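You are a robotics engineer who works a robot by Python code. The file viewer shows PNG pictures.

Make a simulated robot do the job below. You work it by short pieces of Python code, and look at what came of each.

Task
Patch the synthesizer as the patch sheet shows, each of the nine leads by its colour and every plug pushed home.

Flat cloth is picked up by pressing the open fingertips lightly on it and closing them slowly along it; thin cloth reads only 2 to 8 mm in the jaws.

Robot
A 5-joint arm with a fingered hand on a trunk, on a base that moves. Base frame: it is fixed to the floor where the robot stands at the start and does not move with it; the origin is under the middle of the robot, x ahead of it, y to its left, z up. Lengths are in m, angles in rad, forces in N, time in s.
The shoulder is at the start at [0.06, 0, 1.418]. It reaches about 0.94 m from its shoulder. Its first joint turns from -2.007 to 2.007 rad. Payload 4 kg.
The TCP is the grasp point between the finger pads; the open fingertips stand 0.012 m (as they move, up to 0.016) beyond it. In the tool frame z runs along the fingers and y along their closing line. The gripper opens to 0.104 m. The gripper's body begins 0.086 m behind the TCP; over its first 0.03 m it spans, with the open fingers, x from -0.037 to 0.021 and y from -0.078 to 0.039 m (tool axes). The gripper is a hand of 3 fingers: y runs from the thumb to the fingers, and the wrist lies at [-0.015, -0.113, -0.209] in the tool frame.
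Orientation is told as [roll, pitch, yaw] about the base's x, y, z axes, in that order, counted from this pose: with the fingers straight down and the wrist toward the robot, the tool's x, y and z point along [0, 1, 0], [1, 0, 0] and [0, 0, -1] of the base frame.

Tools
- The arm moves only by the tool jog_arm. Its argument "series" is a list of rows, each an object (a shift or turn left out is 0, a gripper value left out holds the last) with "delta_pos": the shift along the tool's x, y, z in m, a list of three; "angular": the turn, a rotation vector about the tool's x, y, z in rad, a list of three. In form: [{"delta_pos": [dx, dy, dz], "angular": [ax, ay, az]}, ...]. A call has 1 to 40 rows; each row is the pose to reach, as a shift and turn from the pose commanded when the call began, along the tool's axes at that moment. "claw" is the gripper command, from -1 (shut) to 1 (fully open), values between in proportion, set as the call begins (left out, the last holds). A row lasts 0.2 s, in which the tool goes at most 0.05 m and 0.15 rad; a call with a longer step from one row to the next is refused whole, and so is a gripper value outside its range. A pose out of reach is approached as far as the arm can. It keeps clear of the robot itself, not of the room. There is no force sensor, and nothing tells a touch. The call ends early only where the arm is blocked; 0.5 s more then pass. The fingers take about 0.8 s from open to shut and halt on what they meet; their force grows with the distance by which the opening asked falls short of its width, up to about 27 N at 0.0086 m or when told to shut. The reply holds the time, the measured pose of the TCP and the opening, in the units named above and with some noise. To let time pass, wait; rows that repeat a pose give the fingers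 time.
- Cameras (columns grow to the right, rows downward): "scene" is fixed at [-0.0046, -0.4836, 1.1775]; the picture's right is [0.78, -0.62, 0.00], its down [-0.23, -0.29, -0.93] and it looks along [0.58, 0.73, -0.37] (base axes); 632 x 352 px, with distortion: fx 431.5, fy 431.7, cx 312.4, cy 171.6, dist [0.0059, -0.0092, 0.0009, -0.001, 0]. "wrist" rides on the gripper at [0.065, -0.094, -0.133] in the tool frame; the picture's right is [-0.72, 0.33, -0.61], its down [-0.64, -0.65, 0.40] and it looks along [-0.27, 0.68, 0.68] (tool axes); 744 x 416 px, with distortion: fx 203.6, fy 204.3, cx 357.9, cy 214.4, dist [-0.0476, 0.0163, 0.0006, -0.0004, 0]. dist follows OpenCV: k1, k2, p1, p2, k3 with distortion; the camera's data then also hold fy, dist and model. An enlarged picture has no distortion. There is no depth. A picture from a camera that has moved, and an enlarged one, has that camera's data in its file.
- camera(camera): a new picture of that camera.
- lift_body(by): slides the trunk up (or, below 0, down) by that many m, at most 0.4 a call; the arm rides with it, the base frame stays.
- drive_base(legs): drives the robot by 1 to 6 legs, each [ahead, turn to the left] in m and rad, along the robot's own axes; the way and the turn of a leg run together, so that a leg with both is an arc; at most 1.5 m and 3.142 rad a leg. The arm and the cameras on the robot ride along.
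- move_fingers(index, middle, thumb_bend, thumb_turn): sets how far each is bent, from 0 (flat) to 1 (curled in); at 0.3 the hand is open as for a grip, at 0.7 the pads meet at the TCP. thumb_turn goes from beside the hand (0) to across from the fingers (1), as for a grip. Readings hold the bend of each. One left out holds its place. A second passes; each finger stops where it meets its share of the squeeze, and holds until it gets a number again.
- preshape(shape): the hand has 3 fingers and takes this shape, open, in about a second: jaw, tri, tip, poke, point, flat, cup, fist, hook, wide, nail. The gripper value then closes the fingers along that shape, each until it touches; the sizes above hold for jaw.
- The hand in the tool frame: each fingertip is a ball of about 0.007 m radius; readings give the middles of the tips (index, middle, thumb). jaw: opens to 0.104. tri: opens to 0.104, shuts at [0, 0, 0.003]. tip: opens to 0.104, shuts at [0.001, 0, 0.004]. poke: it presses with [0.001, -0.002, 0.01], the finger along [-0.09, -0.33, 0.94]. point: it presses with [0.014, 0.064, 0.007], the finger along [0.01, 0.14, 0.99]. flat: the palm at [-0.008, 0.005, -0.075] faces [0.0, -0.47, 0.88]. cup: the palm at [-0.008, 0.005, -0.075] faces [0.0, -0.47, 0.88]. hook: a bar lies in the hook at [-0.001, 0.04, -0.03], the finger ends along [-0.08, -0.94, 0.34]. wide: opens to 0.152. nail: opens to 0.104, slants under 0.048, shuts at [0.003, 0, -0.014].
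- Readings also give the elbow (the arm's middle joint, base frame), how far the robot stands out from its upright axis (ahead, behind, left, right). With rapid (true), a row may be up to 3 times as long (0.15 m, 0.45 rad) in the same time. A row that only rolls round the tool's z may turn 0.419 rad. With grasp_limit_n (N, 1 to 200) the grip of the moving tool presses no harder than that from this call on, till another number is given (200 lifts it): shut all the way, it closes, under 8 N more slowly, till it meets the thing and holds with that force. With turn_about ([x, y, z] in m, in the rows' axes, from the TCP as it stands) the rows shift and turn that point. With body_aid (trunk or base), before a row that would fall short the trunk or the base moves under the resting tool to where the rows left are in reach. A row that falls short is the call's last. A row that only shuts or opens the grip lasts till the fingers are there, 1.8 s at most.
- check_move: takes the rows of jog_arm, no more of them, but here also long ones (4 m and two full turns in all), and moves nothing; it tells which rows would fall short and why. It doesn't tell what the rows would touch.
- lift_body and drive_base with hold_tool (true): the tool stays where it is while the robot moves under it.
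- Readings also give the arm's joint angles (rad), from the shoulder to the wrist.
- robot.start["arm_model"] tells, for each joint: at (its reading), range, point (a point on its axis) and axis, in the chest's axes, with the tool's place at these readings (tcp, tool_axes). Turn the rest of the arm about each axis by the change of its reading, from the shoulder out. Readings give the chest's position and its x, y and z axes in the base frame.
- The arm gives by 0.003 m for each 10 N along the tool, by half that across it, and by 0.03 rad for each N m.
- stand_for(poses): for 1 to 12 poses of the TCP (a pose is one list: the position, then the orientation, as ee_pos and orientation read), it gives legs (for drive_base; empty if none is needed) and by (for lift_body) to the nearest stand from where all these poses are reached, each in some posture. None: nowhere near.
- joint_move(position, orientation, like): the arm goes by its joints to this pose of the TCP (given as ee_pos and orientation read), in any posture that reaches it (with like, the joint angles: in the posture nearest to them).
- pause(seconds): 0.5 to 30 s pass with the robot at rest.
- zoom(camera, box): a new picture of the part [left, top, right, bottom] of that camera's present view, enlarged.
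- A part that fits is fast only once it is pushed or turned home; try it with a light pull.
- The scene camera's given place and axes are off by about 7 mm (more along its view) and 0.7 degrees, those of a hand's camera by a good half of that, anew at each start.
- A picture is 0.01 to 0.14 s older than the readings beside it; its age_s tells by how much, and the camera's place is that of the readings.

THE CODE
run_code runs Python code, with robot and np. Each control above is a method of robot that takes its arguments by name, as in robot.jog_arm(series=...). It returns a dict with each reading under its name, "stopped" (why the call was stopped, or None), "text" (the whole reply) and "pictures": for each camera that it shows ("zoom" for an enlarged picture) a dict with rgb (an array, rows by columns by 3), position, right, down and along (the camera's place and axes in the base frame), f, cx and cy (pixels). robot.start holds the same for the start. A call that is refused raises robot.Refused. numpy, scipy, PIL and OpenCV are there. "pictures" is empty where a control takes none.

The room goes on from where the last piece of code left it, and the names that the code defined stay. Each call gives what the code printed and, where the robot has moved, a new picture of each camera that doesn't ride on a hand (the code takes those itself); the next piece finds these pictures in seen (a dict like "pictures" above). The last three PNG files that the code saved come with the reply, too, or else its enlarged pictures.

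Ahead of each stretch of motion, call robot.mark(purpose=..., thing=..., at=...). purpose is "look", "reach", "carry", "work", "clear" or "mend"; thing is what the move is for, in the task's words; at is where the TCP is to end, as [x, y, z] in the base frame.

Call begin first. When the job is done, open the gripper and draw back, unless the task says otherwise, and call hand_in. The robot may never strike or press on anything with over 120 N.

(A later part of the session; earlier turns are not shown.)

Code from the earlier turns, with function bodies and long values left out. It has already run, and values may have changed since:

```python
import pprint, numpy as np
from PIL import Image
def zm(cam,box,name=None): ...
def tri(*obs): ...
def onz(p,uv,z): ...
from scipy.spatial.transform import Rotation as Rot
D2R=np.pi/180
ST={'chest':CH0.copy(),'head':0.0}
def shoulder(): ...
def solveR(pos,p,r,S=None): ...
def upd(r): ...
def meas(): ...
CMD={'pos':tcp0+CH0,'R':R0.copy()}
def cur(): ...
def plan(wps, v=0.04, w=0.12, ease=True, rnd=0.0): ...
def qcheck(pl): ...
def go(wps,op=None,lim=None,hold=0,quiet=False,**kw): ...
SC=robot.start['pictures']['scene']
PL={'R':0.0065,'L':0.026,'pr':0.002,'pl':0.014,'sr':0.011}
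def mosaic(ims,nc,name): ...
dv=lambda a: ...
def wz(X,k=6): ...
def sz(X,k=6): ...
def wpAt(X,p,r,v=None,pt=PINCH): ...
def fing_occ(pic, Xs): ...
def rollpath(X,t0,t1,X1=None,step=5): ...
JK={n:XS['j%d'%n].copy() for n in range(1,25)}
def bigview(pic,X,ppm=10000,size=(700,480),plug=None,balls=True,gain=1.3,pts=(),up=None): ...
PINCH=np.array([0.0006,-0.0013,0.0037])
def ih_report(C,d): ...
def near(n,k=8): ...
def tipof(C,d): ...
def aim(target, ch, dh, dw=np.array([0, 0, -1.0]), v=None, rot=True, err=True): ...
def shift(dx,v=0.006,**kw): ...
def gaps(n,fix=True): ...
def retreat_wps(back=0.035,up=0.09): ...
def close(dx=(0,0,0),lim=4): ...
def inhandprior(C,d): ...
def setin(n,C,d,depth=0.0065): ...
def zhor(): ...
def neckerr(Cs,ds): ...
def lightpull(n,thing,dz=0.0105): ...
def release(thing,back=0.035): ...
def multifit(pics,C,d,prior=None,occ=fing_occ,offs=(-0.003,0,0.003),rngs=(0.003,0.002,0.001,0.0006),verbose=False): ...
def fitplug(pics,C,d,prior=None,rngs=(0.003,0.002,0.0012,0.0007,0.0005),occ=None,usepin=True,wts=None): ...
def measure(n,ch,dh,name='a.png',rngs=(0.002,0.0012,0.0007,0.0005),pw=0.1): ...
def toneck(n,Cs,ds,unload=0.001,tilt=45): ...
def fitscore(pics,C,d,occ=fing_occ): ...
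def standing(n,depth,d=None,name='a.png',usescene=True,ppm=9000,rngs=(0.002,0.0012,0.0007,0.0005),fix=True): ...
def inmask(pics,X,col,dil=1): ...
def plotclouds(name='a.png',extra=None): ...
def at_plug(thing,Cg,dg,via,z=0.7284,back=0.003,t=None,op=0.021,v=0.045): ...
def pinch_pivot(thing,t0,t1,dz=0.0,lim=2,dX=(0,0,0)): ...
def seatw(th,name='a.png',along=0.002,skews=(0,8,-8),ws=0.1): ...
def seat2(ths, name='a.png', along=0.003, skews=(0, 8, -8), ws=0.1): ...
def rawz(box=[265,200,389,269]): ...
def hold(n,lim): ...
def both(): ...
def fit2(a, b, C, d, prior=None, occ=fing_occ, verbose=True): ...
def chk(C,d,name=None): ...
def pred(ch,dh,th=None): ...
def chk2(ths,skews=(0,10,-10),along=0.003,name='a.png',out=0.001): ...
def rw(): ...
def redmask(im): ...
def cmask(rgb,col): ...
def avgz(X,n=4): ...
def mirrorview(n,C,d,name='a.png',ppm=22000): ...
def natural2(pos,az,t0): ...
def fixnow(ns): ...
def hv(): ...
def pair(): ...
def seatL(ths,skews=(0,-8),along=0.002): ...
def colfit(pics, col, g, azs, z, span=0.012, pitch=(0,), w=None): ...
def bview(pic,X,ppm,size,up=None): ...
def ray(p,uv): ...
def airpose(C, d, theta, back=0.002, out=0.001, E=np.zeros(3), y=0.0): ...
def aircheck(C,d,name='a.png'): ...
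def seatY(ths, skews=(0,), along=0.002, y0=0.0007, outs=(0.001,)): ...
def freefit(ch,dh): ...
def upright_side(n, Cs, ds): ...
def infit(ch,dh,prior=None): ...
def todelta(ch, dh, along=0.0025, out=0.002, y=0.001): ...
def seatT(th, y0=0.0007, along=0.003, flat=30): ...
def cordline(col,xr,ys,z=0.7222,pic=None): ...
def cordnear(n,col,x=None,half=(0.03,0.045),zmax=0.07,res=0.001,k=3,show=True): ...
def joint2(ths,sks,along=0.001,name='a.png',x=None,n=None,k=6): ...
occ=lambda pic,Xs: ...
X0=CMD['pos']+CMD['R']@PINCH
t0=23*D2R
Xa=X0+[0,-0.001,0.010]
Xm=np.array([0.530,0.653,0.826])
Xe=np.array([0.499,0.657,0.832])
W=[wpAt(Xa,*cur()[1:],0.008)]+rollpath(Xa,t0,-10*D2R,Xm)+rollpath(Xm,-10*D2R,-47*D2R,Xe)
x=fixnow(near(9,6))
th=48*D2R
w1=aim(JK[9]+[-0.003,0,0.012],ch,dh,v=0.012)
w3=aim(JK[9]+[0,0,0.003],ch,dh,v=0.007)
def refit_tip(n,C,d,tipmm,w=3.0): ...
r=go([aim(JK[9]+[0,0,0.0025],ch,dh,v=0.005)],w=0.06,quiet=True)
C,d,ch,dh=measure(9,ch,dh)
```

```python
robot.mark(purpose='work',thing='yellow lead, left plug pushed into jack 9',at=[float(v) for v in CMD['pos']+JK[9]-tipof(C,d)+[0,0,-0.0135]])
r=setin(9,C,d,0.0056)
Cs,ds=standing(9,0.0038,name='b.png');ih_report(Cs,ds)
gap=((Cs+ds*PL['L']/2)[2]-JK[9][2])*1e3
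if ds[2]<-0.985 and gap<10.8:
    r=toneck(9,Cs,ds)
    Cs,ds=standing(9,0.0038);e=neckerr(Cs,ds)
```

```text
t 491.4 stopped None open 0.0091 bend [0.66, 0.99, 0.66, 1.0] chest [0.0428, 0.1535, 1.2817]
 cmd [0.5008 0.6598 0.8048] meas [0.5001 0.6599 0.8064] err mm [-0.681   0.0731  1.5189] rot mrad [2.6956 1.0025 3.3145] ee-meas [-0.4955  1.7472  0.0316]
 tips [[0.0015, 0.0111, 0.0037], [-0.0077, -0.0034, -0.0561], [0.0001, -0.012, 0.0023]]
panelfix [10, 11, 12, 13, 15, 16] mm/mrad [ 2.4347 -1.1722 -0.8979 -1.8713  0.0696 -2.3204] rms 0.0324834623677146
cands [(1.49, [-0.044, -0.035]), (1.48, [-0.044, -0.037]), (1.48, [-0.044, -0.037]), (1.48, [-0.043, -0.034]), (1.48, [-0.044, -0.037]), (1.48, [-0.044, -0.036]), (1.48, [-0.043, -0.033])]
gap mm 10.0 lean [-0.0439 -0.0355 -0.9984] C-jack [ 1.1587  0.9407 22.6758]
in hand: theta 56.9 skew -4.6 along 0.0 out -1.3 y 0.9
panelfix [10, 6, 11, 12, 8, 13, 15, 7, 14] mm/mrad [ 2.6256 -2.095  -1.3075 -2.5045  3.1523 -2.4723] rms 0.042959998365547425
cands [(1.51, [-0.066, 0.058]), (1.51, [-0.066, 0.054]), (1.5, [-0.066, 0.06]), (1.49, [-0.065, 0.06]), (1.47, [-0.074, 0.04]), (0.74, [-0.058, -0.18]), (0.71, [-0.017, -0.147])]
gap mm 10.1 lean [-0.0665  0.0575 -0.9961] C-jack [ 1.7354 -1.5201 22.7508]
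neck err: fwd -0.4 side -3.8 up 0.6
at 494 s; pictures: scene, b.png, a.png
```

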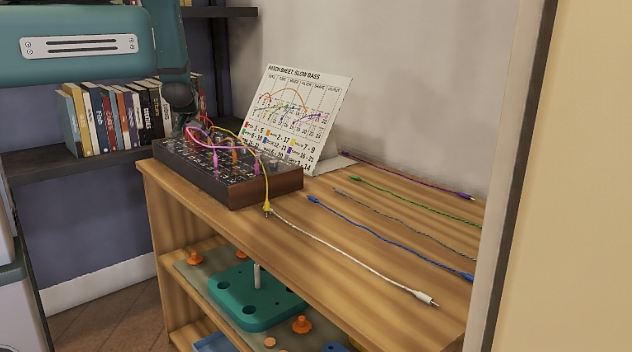

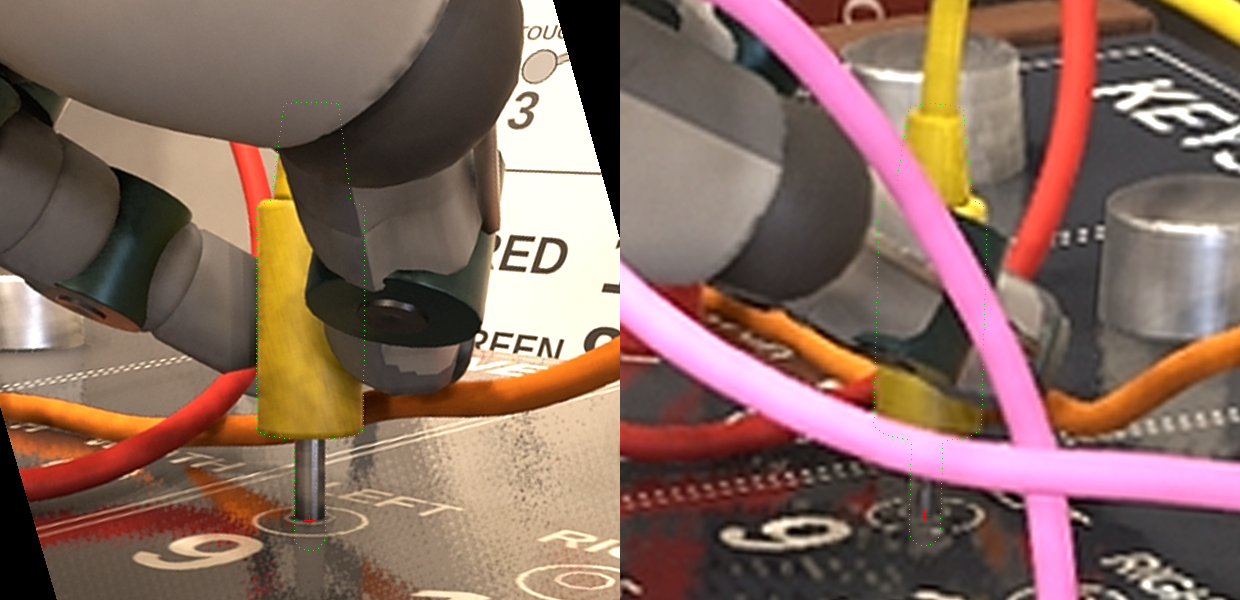

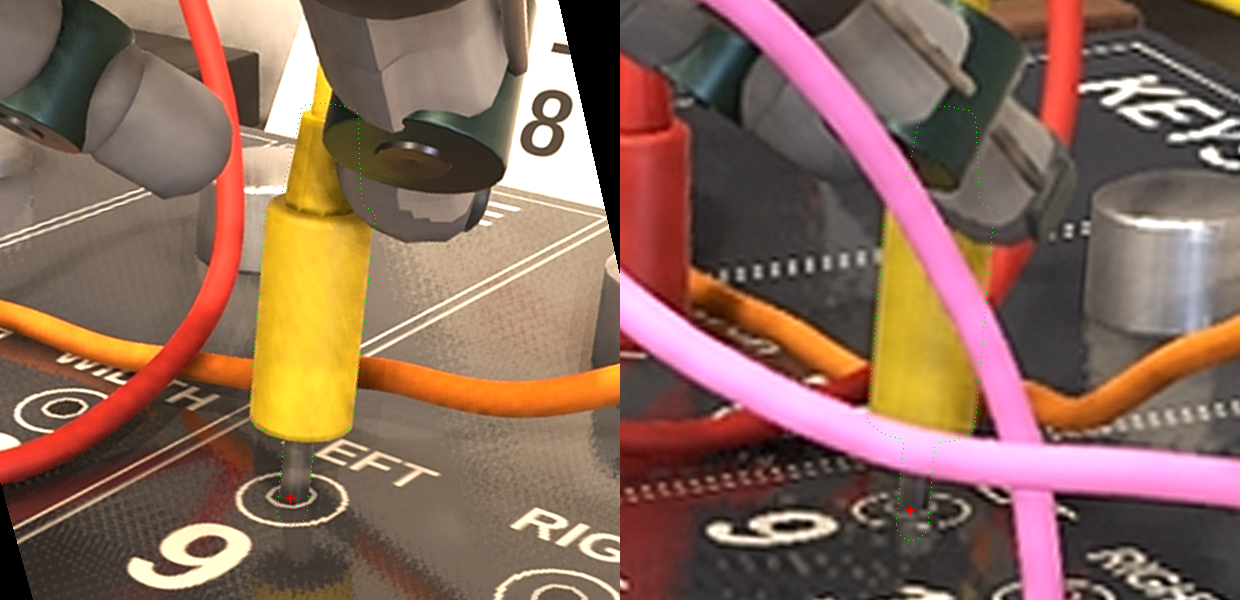

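```python
def neckpinch(n,Cs,ds,e,fwd=0.0010,lim=5,name='a.png'):
    ST['e0']=ST['P']-CMD['pos'];e2=e+fwd*zhor();ST['Xn']=ST['P']+ST['R']@PINCH+e2
    if np.linalg.norm(e2)>0.0007: go([(CMD['pos']+e2,)+cur()[1:]],v=0.006,ease=False,hold=1,quiet=True)
    r=robot.jog_arm(series=[{'delta_pos':[0,0,0]}],claw=-1,grasp_limit_n=lim);upd(r);ft=np.array(r['fingertips']);print('neck pinch %.1f'%((ft[0,1]-ft[2,1])*1e3),r['fingertips'])
    Cs,ds=standing(n,0.0038,name=name);e=neckerr(Cs,ds);return Cs,ds,e
Cs,ds,e=neckpinch(9,Cs,ds,e)
```

```text
neck pinch 16.4 [[0.0006, 0.0087, 0.0048], [-0.0089, -0.0024, -0.0526], [0.0006, -0.0077, 0.0033]]
panelfix [10, 6, 11, 12, 8, 13, 15, 14] mm/mrad [ 1.6698 -2.2148 -1.284  -4.3633  0.196  -2.8828] rms 0.03484560316453445
cands [(1.56, [-0.05, 0.048]), (1.56, [-0.05, 0.049]), (1.56, [-0.05, 0.049]), (1.56, [-0.05, 0.049]), (1.55, [-0.05, 0.05]), (0.89, [0.051, 0.005]), (0.86, [-0.109, -0.22])]
gap mm 10.2 lean [-0.0501  0.0484 -0.9976] C-jack [ 1.3935 -1.3064 22.8941]
neck err: fwd -1.3 side 0.2 up -0.1
at 496 s; pictures: scene, a.png
```

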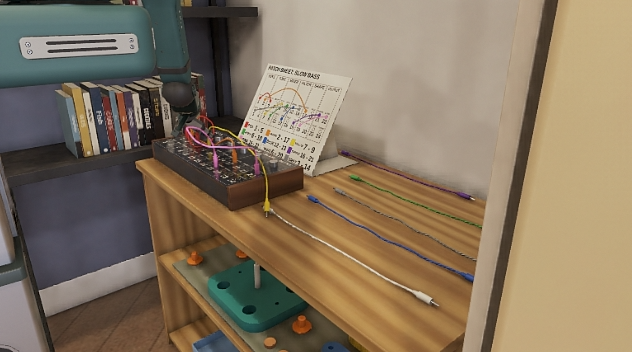

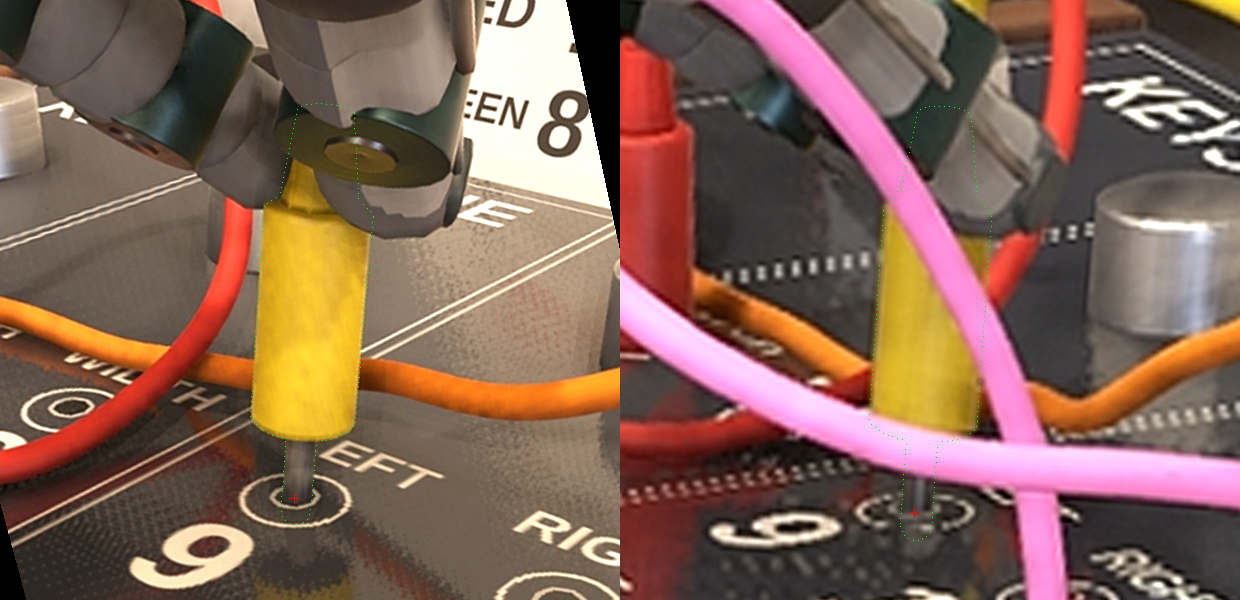

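```python
def press2(n,thing,Cs,ds,zfin=0.0218):
    zh=zhor();Xn=ST['P']+ST['R']@PINCH;ST['e0']=ST['P']-CMD['pos']
    lat=JK[n]-(Cs-ds*0.0187);lat[2]=0;rad=(JK[n]-shoulder())*[1,1,0];rad/=np.linalg.norm(rad)
    P_,p_,r_=cur();dz=JK[n][2]+zfin-Xn[2]
    r=go([(P_+lat+[0,0,-0.0015],p_,r_),(P_+lat-0.0005*rad-0.0007*zh+[0,0,-0.008],p_,r_),(P_+lat-0.0005*rad-0.0007*zh+[0,0,dz],p_,r_)],v=0.0035,hold=1,quiet=True,op=0,lim=10)
    print(r['stopped'],r['fingertips'])
    ims=gaps(n);ST['defl']=(ST['P']-CMD['pos']-ST['e0'])[2];ST['ph']=(ST['P']+ST['R']@PINCH-JK[n])[2];print('deflection %.1f pinch height %.1f'%(ST['defl']*1e3,ST['ph']*1e3))
    if 0.026<ST['ph']<0.0296 and ST['defl']>0.005:
        ims+=lightpull(n,'%s in jack %d'%(thing,n),dz=ST['defl']+0.004)
    mosaic(ims,2,'a.png')
press2(9,'yellow lead, left plug',Cs,ds)
```

```text
None [[0.0006, 0.0087, 0.0048], [-0.0091, -0.002, -0.0579], [-0.0024, -0.0079, 0.0033]]
pinch-jack [ 0.6727  1.0283 32.6483] true-cmd [ 2.371   0.1946 10.181 ] chest tilt 0.0014 0.0015
deflection 10.8 pinch height 32.6
at 498 s; pictures: scene, a.png
```

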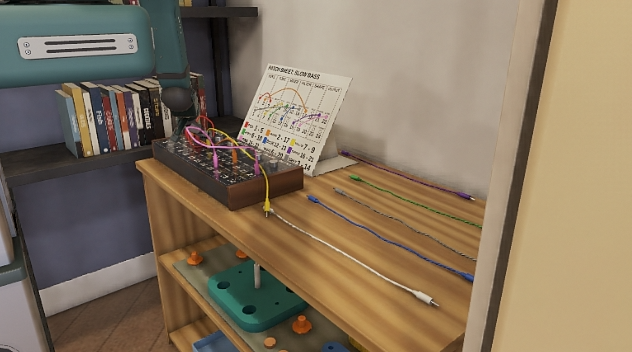

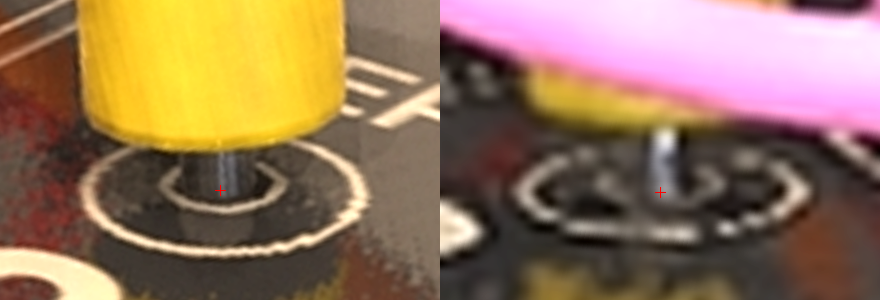

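```python
Cs,ds=standing(9,0.0095,ppm=12000);e=neckerr(Cs,ds);print('neck-jack',(Cs-ds*0.0187-JK[9])*1e3)
Image.fromarray(robot.camera(camera='wrist')['pictures']['wrist']['rgb']).resize((1488,832),Image.LANCZOS).save('c.png')
z=zm('scene',[140,90,260,180],'b.png')
```

```text
panelfix [10, 6, 11, 12, 8, 13, 15, 7, 14, 4] mm/mrad [ 1.6511 -2.659  -0.232  -0.7966  1.1952 -1.7525] rms 0.03957918201458601
cands [(1.6, [-0.005, -0.06]), (1.6, [-0.006, -0.061]), (1.6, [-0.005, -0.06]), (1.6, [-0.008, -0.063]), (1.6, [-0.009, -0.063]), (1.6, [-0.006, -0.06]), (1.6, [-0.005, -0.06])]
gap mm 3.9 lean [-0.0053 -0.0603 -0.9982] C-jack [ 0.2599  1.3335 16.6055]
neck err: fwd 0.2 side 1.5 up 2.6
neck-jack [ 0.3588  2.4616 35.2712]
at 498 s; pictures: a.png, c.png, b.png
```

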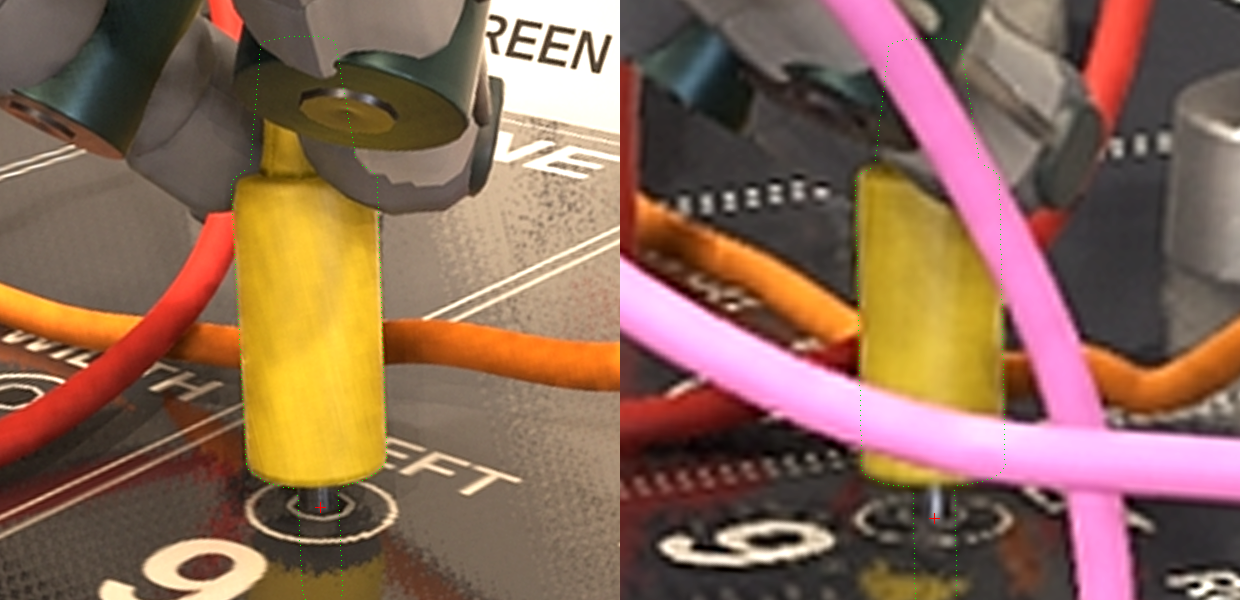

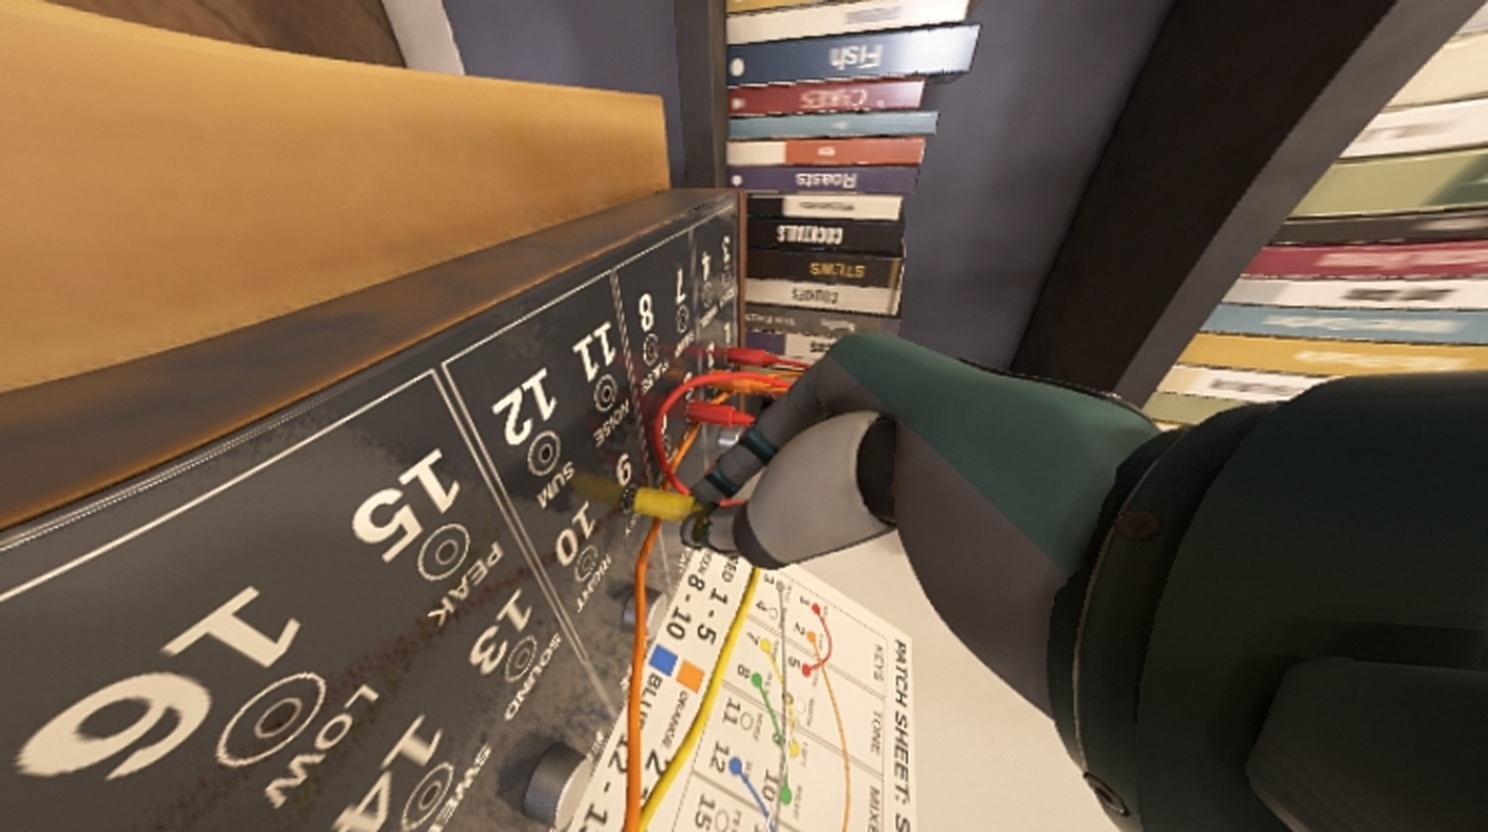

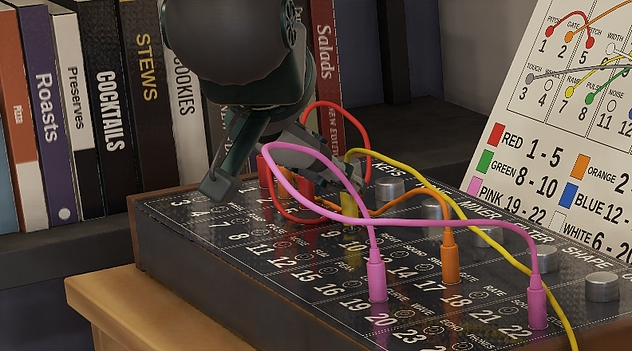

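```python
r=shift([-0.0004,-0.0027,0],v=0.0012,hold=1,quiet=True);print(r['stopped'],r['fingertips'])
ims=gaps(9);ST['defl']=(ST['P']-CMD['pos']-ST['e0'])[2];ST['ph']=(ST['P']+ST['R']@PINCH-JK[9])[2];print('deflection %.1f pinch height %.1f'%(ST['defl']*1e3,ST['ph']*1e3))
if 0.026<ST['ph']<0.0296 and ST['defl']>0.005:
    ims+=lightpull(9,'yellow lead, left plug in jack 9',dz=ST['defl']+0.004)
mosaic(ims,2,'a.png')
```

```text
None [[0.0006, 0.0087, 0.0048], [-0.0091, -0.002, -0.0579], [-0.0026, -0.0058, 0.0037]]
pinch-jack [-0.1247 -0.9049 29.31  ] true-cmd [1.9803 0.9711 6.8448] chest tilt 0.0009 0.0006
deflection 7.5 pinch height 29.3
pinch-jack [-0.3147 -2.4044 31.7015] true-cmd [ 1.816 -0.491 -2.269] chest tilt -0.0001 -0.0006
at 500 s; pictures: scene, a.png
```

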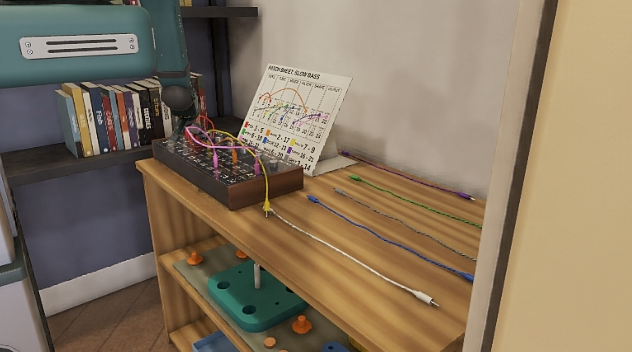

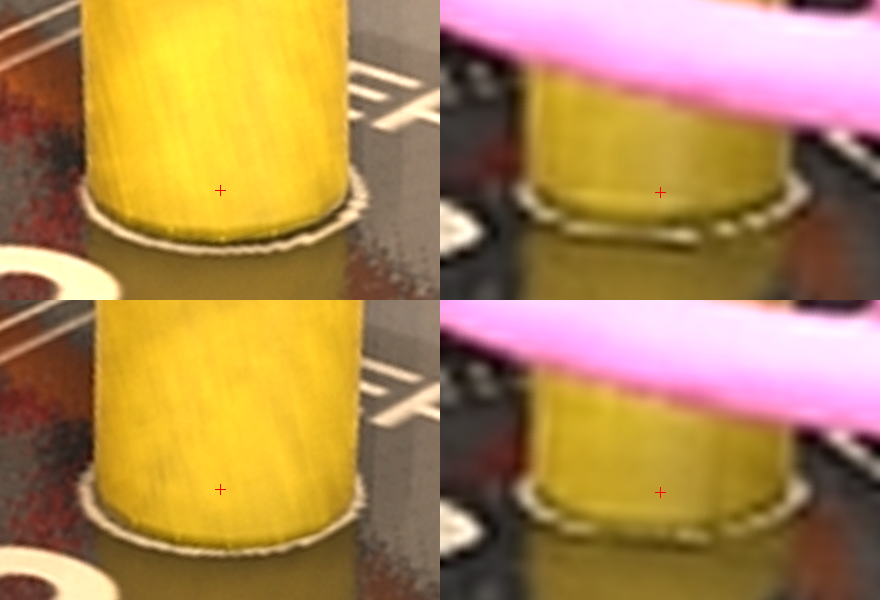

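```python
Xh=np.array([0.487,0.315,0.745]);b=sz(Xh);vb=bview(b,Xh,5000,(620,520),up=[0,0,1])
b2=sz(np.array([0.5,0.36,0.77]),3)
mosaic([np.clip(vb['rgb']*1.2,0,255).astype(np.uint8),b2['rgb']],2,'a.png')
```

```text
at 500 s; pictures: a.png
```

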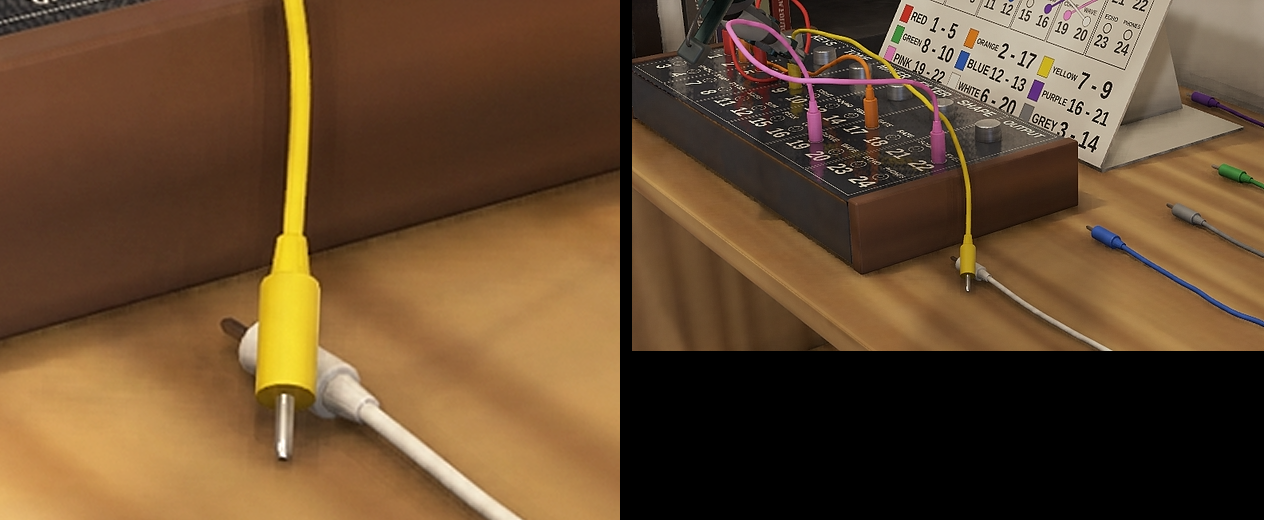

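```python
T=onz(vb,(284,459),0.7203);print(T)
res=[]
for pt in (-35,-50,-65):
    d0=dv(-122)*np.cos(pt*D2R)+[0,0,np.sin(pt*D2R)]
    C1,d1=fitplug([b],T-d0*0.0262,d0,prior=lambda C,d:[(tipof(C,d)[2]-0.7204)*1e4]);res.append((fitscore([b],C1,d1),C1,d1))
    print(round(res[-1][0],2),C1,'az %.1f pitch %.1f'%(np.arctan2(d1[1],d1[0])/D2R,np.arcsin(d1[2])/D2R))
s,CF,dF=max(res,key=lambda t:t[0])
mosaic([bigview(b,CF,8000,(620,520),plug=(CF,dF),up=[0,0,1],balls=False)],1,'a.png')
for th in (-25,-30,-35,-40):
    w_=airpose(CF,dF,th*D2R);R=solveR(*w_)[0];print(th,w_,'y',R[:,1],'z',R[:,2],'res',R.T@dF,qcheck([(w_[0],R,w_[1],w_[2])]))
```

```text
[0.4621 0.2844 0.7203]
0.91 [0.4751 0.3043 0.7341] az -123.8 pitch -31.7
0.9 [0.4751 0.3043 0.7342] az -123.9 pitch -31.7
0.9 [0.4751 0.3043 0.7342] az -124.0 pitch -31.8
-25 (array([0.4805, 0.3063, 0.7363]), np.float64(1.9059789768370843), np.float64(-0.13676529727667128)) y [ 0.4748  0.2966 -0.8286] z [-0.7429 -0.3697 -0.5581] res [-0.4226  0.      0.9063] []
-30 (array([0.4805, 0.3058, 0.7367]), np.float64(1.8456691093603141), np.float64(-0.003912378778967591)) y [ 0.5676  0.2103 -0.796 ] z [-0.747  -0.2749 -0.6053] res [-0.5    0.     0.866] []
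-35 (array([0.4804, 0.3053, 0.7371]), np.float64(1.77883213923919), np.float64(0.12082606677771417)) y [ 0.6465  0.1252 -0.7526] z [-0.7311 -0.1801 -0.658 ] res [-0.5736  0.      0.8192] []
-40 (array([0.4802, 0.3048, 0.7374]), np.float64(1.707100458751653), np.float64(0.2366254313224714)) y [ 0.7111  0.0442 -0.7017] z [-0.6969 -0.0881 -0.7117] res [-0.6428  0.      0.766 ] []
at 500 s; pictures: a.png
```

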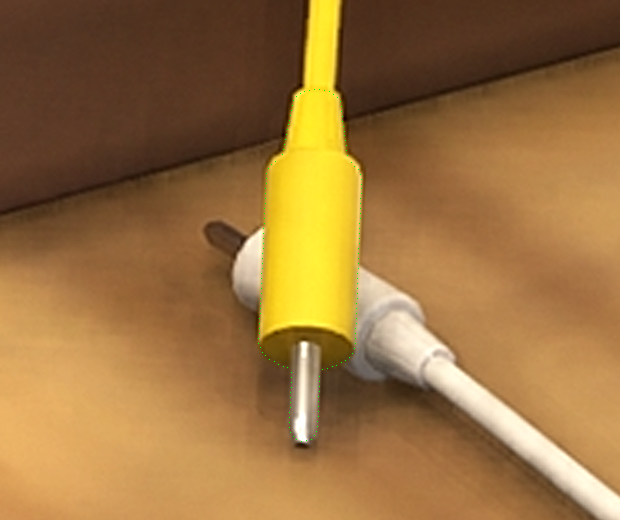

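```python
CF0=CF+(SC['position']-CF)/np.linalg.norm(SC['position']-CF)*0.010
for th in (-45,-50,-55):
    w_=airpose(CF0,dF,th*D2R);R=solveR(*w_)[0];print(th,w_,'y',R[:,1],'z',R[:,2],'cam',w_[0]+R@np.array([0.065,-0.094,-0.133]),qcheck([(w_[0],R,w_[1],w_[2])]))
wg=airpose(CF0,dF,-48*D2R);Rg=solveR(*wg)[0]
pre=(wg[0]-Rg[:,2]*0.04+[0,0,0.005],wg[1],wg[2],0.025)
rw=retreat_wps(0.03,0.085)
W=rw+[(np.array([0.495,0.55,0.935]),0.95,-0.45,0.045),(np.array([0.51,0.40,0.92]),1.4,0.1,0.045),(pre[0]+[0.005,0.005,0.06],pre[1],pre[2],0.045),pre]
pl=plan(W,w=0.14,rnd=1.0);print(len(pl),qcheck(pl))
for a_ in pl[::2]: print(np.round(a_[0],3),'cam',np.round(a_[0]+a_[1]@np.array([0.065,-0.094,-0.133]),3),'kn',np.round(a_[0]+a_[1]@np.array([-0.01,0.045,-0.05]),3))
```

```text
-45 (array([0.4752, 0.2967, 0.7421]), np.float64(1.6324714120639103), np.float64(0.3290531358822216)) y [ 0.7617 -0.0301 -0.6473] z [-0.6476 -0.0005 -0.762 ] cam [0.4912 0.3646 0.903 ] []
-50 (array([0.4749, 0.2963, 0.7423]), np.float64(1.5536803934526515), np.float64(0.42771790666497905)) y [ 0.8017 -0.1    -0.5893] z [-0.5837  0.0816 -0.8079] cam [0.4855 0.3593 0.9057] []
-55 (array([0.4745, 0.296 , 0.7426]), np.float64(1.473070073843437), np.float64(0.5182049713523202)) y [ 0.8314 -0.1629 -0.5313] z [-0.5095  0.158  -0.8458] cam [0.4786 0.3536 0.9082] []
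27 []
[0.498 0.657 0.818] cam [0.371 0.546 0.866] kn [0.465 0.698 0.86 ]
[0.491 0.656 0.831] cam [0.364 0.544 0.879] kn [0.457 0.697 0.874]
[0.478 0.654 0.88 ] cam [0.353 0.541 0.928] kn [0.443 0.695 0.923]
[0.48  0.639 0.924] cam [0.352 0.534 0.984] kn [0.452 0.682 0.969]
[0.486 0.605 0.929] cam [0.355 0.523 1.012] kn [0.474 0.651 0.977]
[0.492 0.57  0.933] cam [0.363 0.515 1.039] kn [0.498 0.617 0.982]
[0.497 0.533 0.933] cam [0.378 0.505 1.06 ] kn [0.52  0.577 0.979]
[0.501 0.491 0.929] cam [0.399 0.49  1.072] kn [0.539 0.53  0.969]
[0.505 0.449 0.925] cam [0.426 0.473 1.079] kn [0.556 0.48  0.958]
[0.509 0.407 0.918] cam [0.457 0.452 1.08 ] kn [0.569 0.425 0.944]
[0.508 0.36  0.888] cam [0.484 0.418 1.052] kn [0.573 0.364 0.907]
[0.505 0.314 0.848] cam [0.51  0.378 1.011] kn [0.571 0.302 0.862]
[0.501 0.296 0.802] cam [0.516 0.361 0.965] kn [0.566 0.28  0.815]
[0.499 0.294 0.779] cam [0.514 0.359 0.941] kn [0.564 0.277 0.791]
at 500 s; pictures: none, as the robot has not moved
```

```python
r=release('yellow lead, left plug in jack 9',0.03)
robot.mark(purpose='reach',thing='yellow lead, right plug',at=[float(v) for v in wg[0]])
r=go(W[2:],w=0.14,rnd=1.0,op=0.02)
P,R=meas();ST['P'],ST['R']=P,R
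a=wz(CF0,6);b=sz(CF0)
C,d,Cs_,ds_=fit2(a,b,CF0,dF)
C,d=multifit([a,b],C,d,verbose=True)
mosaic([bigview(p,C,7000,(620,520),plug=(C,d),up=[0,0,1]) for p in (a,b)],2,'a.png')
```

```text
t 507.0 stopped None open 0.019 bend [0.62, 0.93, 0.63, 1.0] chest [0.0425, 0.1544, 1.2821]
 cmd [0.4994 0.2945 0.7789] meas [0.4989 0.2953 0.7785] err mm [-0.5534  0.8291 -0.398 ] rot mrad [0.0784 3.6247 0.7503] ee-meas [-1.6951 -0.3237  1.3443]
 tips [[0.0005, 0.0168, 0.0035], [-0.0083, -0.0026, -0.0481], [-0.0002, -0.0188, 0.0034]]
view score 0.87 [0.473  0.3021 0.7359] az -124.0 pitch -35.7
view score 0.87 [0.4704 0.2968 0.7385] az -123.7 pitch -31.4
joined [0.4732 0.3019 0.7357] miss [0.3 0.3] az -123.9 pitch -33.6 tip [0.4611 0.2838 0.7212]
0.683 [0.4733 0.3019 0.7359] -122.84221899691408 -34.33084875853794
0.677 [0.4733 0.3019 0.7358] -123.12845375524124 -34.14625674814389
0.677 [0.4733 0.3019 0.7359] -122.85140914772879 -34.22425197181668
at 507 s; pictures: scene, a.png
```

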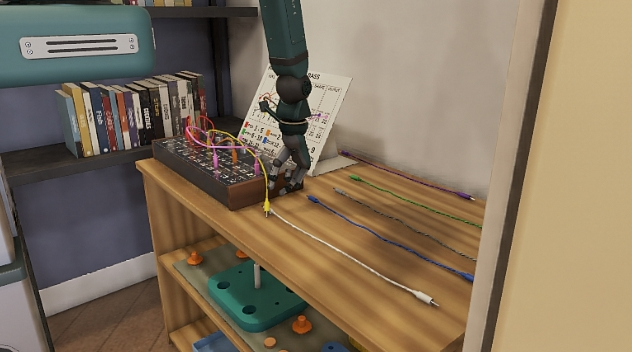

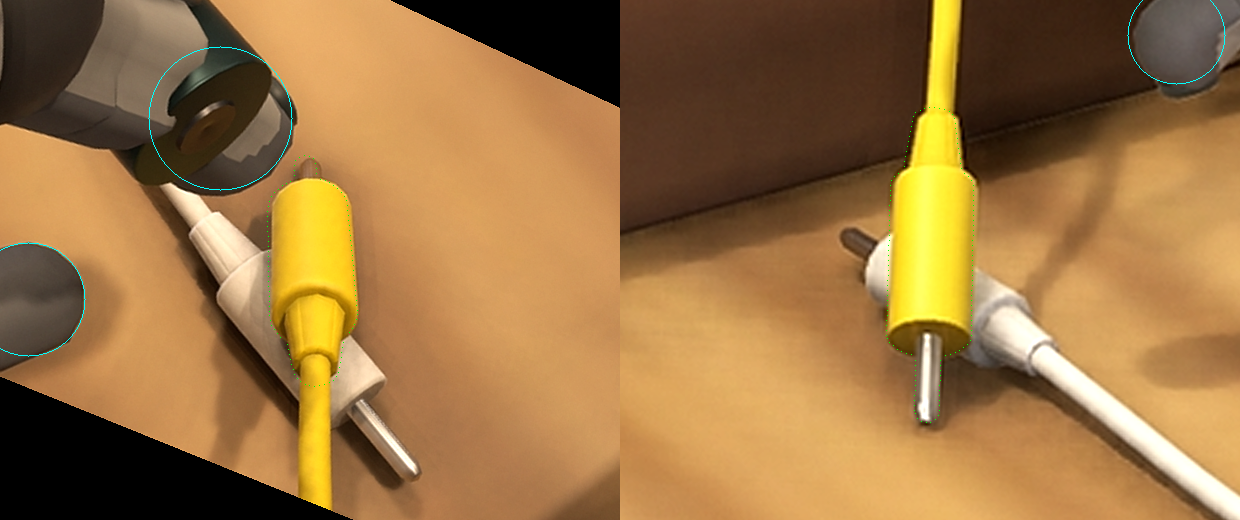

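```python
CF,dF=np.array([0.4732,0.3019,0.7358]),d.copy()
va=bview(a,C,7000,(620,520),up=[0,0,1]);vb=bview(b,C,7000,(620,520),up=[0,0,1])
tw,e1=tri((va,(416,474)),(vb,(845-620,233)));nw,e2=tri((va,(203,222)),(vb,(1044-620,358)));print(tw,e1,nw,e2,np.linalg.norm(tw-nw))
dW=(tw-nw)/np.linalg.norm(tw-nw);CW=nw+dW*0.0237;print(CW,np.arctan2(dW[1],dW[0])/D2R)
def segd(X,C,d,s0,s1):
    s=np.clip((X-C)@d,s0,s1);return np.linalg.norm(X-C-s*d)
for th in (-48,-54,-60,-66):
  for back in (0.002,0.004):
    w_=airpose(CF,dF,th*D2R,back=back,out=0.0003);R=solveR(*w_)[0]
    for nm,yy in (('shut',0.0105),('open',0.0145)):
        X=w_[0]+R@np.array([0.001,yy,0.004]);print(th,back,nm,'idx',np.round(X,4),'to white body %.1f'%(segd(X,CW,dW,-0.0127,0.0127)*1e3-12.5),end=' | ')
    print('yz %.2f'%R[2,1])
```

```text
[0.4778 0.3341 0.726 ] [np.float64(0.00035963831409761447), np.float64(0.00035963831409771254)] [0.4812 0.2845 0.7256] [np.float64(0.00033940294110974595), np.float64(0.0003394029411097315)] 0.04966002010612188
[0.4796 0.3082 0.7258] 93.92720121451588
-48 0.002 shut idx [0.4838 0.3027 0.7302] to white body -6.7 | -48 0.002 open idx [0.487  0.3024 0.7279] to white body -5.2 | yz -0.57
-48 0.004 shut idx [0.4846 0.3041 0.7313] to white body -5.2 | -48 0.004 open idx [0.4879 0.3038 0.729 ] to white body -3.9 | yz -0.57
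-54 0.002 shut idx [0.4842 0.3018 0.731 ] to white body -5.8 | -54 0.002 open idx [0.4876 0.3012 0.729 ] to white body -4.3 | yz -0.50
-54 0.004 shut idx [0.4851 0.3032 0.7321] to white body -4.3 | -54 0.004 open idx [0.4885 0.3026 0.7301] to white body -2.9 | yz -0.50
-60 0.002 shut idx [0.4845 0.301  0.7318] to white body -5.0 | -60 0.002 open idx [0.488  0.3001 0.7301] to white body -3.5 | yz -0.43
-60 0.004 shut idx [0.4854 0.3024 0.733 ] to white body -3.5 | -60 0.004 open idx [0.4889 0.3015 0.7312] to white body -2.1 | yz -0.43
-66 0.002 shut idx [0.4847 0.3003 0.7326] to white body -4.2 | -66 0.002 open idx [0.4882 0.2992 0.7311] to white body -2.8 | yz -0.37
-66 0.004 shut idx [0.4856 0.3017 0.7337] to white body -2.8 | -66 0.004 open idx [0.4891 0.3006 0.7323] to white body -1.4 | yz -0.37
at 507 s; pictures: none, as the robot has not moved
```

```python
for th in (-66,-74,-82,-90):
  for back in (0.005,0.0065):
    w_=airpose(CF,dF,th*D2R,back=back,out=0.0003);R=solveR(*w_)[0]
    for nm,yy in (('shut',0.0105),('open',0.0145)):
        X=w_[0]+R@np.array([0.001,yy,0.004]);print(th,back,nm,'%.1f'%(segd(X,CW,dW,-0.0127,0.0127)*1e3-12.5),end=' | ')
    print('yz %.2f'%R[2,1],'p,r',np.round(w_[1:],2),'z',np.round(R[:,2],2))
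```

```text
-66 0.005 shut -2.0 | -66 0.005 open -0.7 | yz -0.37 p,r [1.24 0.71] z [-0.28  0.33 -0.9 ]
-66 0.0065 shut -0.9 | -66 0.0065 open 0.4 | yz -0.37 p,r [1.24 0.71] z [-0.28  0.33 -0.9 ]
-74 0.005 shut -1.2 | -74 0.005 open 0.2 | yz -0.29 p,r [1.1  0.82] z [-0.13  0.42 -0.9 ]
-74 0.0065 shut -0.1 | -74 0.0065 open 1.3 | yz -0.29 p,r [1.1  0.82] z [-0.14  0.42 -0.9 ]
-82 0.005 shut -0.4 | -82 0.005 open 1.0 | yz -0.22 p,r [0.97 0.92] z [ 0.01  0.5  -0.87]
-82 0.0065 shut 0.6 | -82 0.0065 open 2.1 | yz -0.22 p,r [0.97 0.92] z [ 0.    0.5  -0.87]
-90 0.005 shut 0.2 | -90 0.005 open 1.6 | yz -0.16 p,r [0.84 1.  ] z [ 0.14  0.57 -0.81]
-90 0.0065 shut 1.3 | -90 0.0065 open 2.7 | yz -0.16 p,r [0.84 1.  ] z [ 0.14  0.57 -0.81]
at 507 s; pictures: none, as the robot has not moved
```

```python
Ec=ST['P']-CMD['pos']
wg=airpose(CF,dF,-69*D2R,back=0.0058,out=-0.0003,E=Ec*0.7,y=0.0003);Rg=solveR(*wg)[0]
r=go([(wg[0]-Rg[:,2]*0.018,wg[1],wg[2],0.02),wg+(0.007,)],op=0.015,lim=4,w=0.1,rnd=0.5)
a=wz(CF,6);b=sz(CF)
C,d,Cs_,ds_=fit2(a,b,CF,dF);ch,dh=ih_report(C,d)
mosaic([bigview(p,C,9000,(620,520),plug=(c_,d_)) for p,c_,d_ in zip((a,b),Cs_,ds_)],2,'a.png')
```

```text
t 509.4 stopped None open 0.0133 bend [0.63, 0.93, 0.64, 1.0] chest [0.0424, 0.1544, 1.2821]
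 cmd [0.4776 0.3034 0.742 ] meas [0.4766 0.3036 0.7418] err mm [-1.0487  0.1884 -0.2071] rot mrad [-1.634   5.5574 -2.4666] ee-meas [-0.697   1.3429 -0.17  ]
 tips [[0.0011, 0.0142, 0.0043], [-0.0088, -0.0026, -0.0464], [-0.0008, -0.0156, 0.0028]]
view score 0.94 [0.4726 0.3012 0.7358] az -120.0 pitch -43.1
view score 0.90 [0.4733 0.302  0.7359] az -122.4 pitch -33.7
joined [0.4726 0.3013 0.7364] miss [0.1 0.1] az -122.4 pitch -38.1 tip [0.4616 0.2838 0.7202]
in hand: theta -65.6 skew 2.2 along 5.6 out -1.2 y 0.1
at 510 s; pictures: scene, a.png
```

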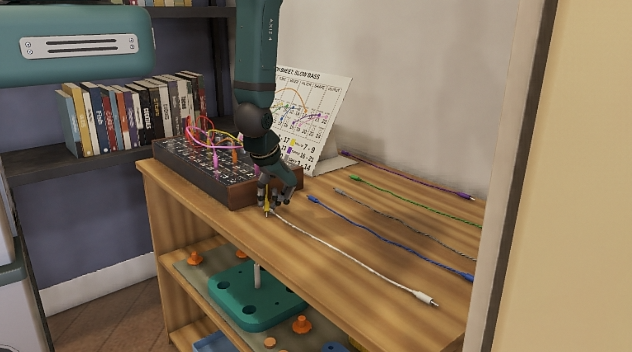

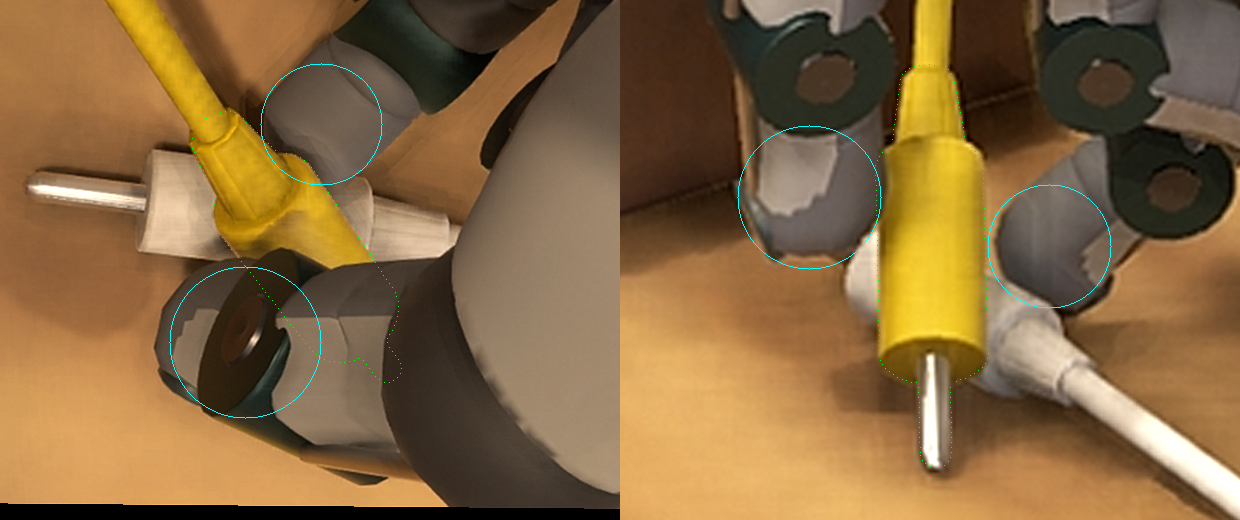

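```python
r=close(lim=2)
T=np.array([0.4618,0.2845,0.7215]);P_,p_,r_=cur();Xp=ST['P']+ST['R']@PINCH;yt=ST['R'][:,1]
sgn=1 if (Rot.from_rotvec(yt*0.1).apply(Xp-T))[2]>(Xp-T)[2] else -1
W=[(P_+(Rot.from_rotvec(sgn*yt*a_*D2R).apply(Xp-T)*(1-0.035*a_/28)-(Xp-T)),p_,r_) for a_ in (7,14,21,28)]
print([np.round((w_[0]-P_)*1e3,1) for w_ in W])
robot.mark(purpose='carry',thing='yellow lead, right plug to jack 7',at=[float(v) for v in JK[7]+[0,0,0.045]])
r=go(W,v=0.004,op=0,lim=2)
C,d,ch,dh,ims=chk2([-42*D2R,-55*D2R],skews=(0,),along=0.005)
```

```text
t 511.1 stopped None open 0.0072 bend [0.67, 0.95, 0.66, 1.0] chest [0.0424, 0.1544, 1.282]
 cmd [0.4776 0.3034 0.742 ] meas [0.4767 0.3035 0.7419] err mm [-0.9493  0.1801 -0.1054] rot mrad [-1.6502  5.5663 -2.4911] ee-meas [-0.8964  1.3512 -0.1717]
 tips [[0.0008, 0.0089, 0.0041], [-0.0085, -0.0026, -0.0498], [0.0002, -0.0137, 0.003]]
[array([ 0. , -2.8,  2.5]), array([-0.2, -5.8,  4.6]), array([-0.5, -9. ,  6.4]), array([ -1.1, -12.3,   7.8])]
t 512.3 stopped None open 0.0071 bend [0.67, 0.95, 0.66, 1.0] chest [0.0429, 0.1538, 1.2808]
 cmd [0.4765 0.2911 0.7498] meas [0.476  0.2924 0.7489] err mm [-0.5515  1.3286 -0.8372] rot mrad [-1.2896  2.6817  2.1368] ee-meas [-2.3813 -0.024   1.6566]
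 tips [[0.0008, 0.0089, 0.0041], [-0.0085, -0.0026, -0.0498], [0.0002, -0.0137, 0.003]]
score 0.93 in hand: theta -61.8 skew 9.1 along 3.9 out -4.1 y -1.1
score 0.83 in hand: theta -7.3 skew 22.1 along -4.3 out -13.6 y -0.9
joined pitch -57.0 in hand: theta -49.8 skew 14.2 along 4.5 out -4.2 y -0.7
at 512 s; pictures: scene, a.png
```

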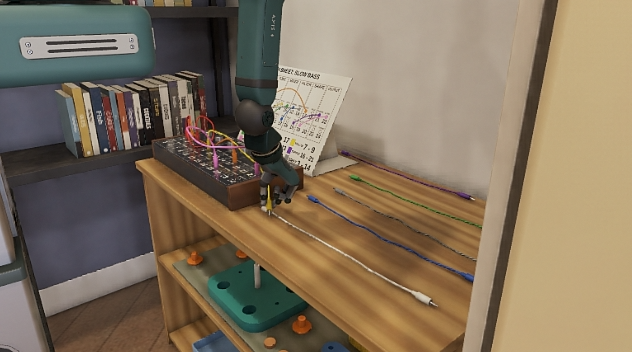

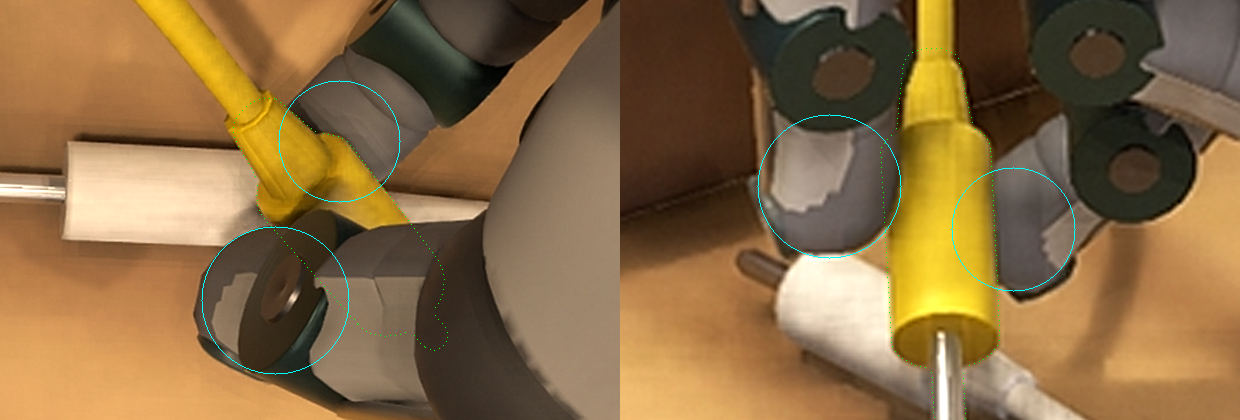

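```python
P,R=meas();ST['P'],ST['R']=P,R
Xt=P+R@PINCH;a=wz(Xt);b=sz(Xt)
res=[]
for th in (-56,-64,-72):
    d0=R@np.array([np.sin(th*D2R),0.05,np.cos(th*D2R)]);d0/=np.linalg.norm(d0)
    C,d,Cs_,ds_=fit2(a,b,Xt+0.005*d0,d0,verbose=False);s=fitscore([a],Cs_[0],ds_[0])+fitscore([b],Cs_[1],ds_[1]);res.append((s,C,d,Cs_,ds_))
    print(round(s,2),'pitches',[round(np.arcsin(v[2])/D2R,1) for v in ds_],'tip',tipof(C,d),end=' ');ih_report(C,d)
s,C,d,Cs_,ds_=max(res,key=lambda t:t[0]);ch,dh=ih_report(C,d)
mosaic([bigview(p,C,8000,(620,560),plug=(c_,d_)) for p,c_,d_ in zip((a,b),Cs_,ds_)],2,'a.png')
```

```text
1.81 pitches [np.float64(-41.7), np.float64(-29.9)] tip [0.4611 0.2705 0.7298] in hand: theta -69.8 skew 2.7 along 5.8 out -2.4 y 0.3
1.81 pitches [np.float64(-41.8), np.float64(-29.7)] tip [0.461  0.2705 0.7298] in hand: theta -69.8 skew 2.7 along 5.8 out -2.4 y 0.2
1.81 pitches [np.float64(-42.4), np.float64(-29.7)] tip [0.4611 0.2706 0.7296] in hand: theta -69.4 skew 2.8 along 5.8 out -2.4 y 0.2
in hand: theta -69.8 skew 2.7 along 5.8 out -2.4 y 0.3
at 512 s; pictures: a.png
```

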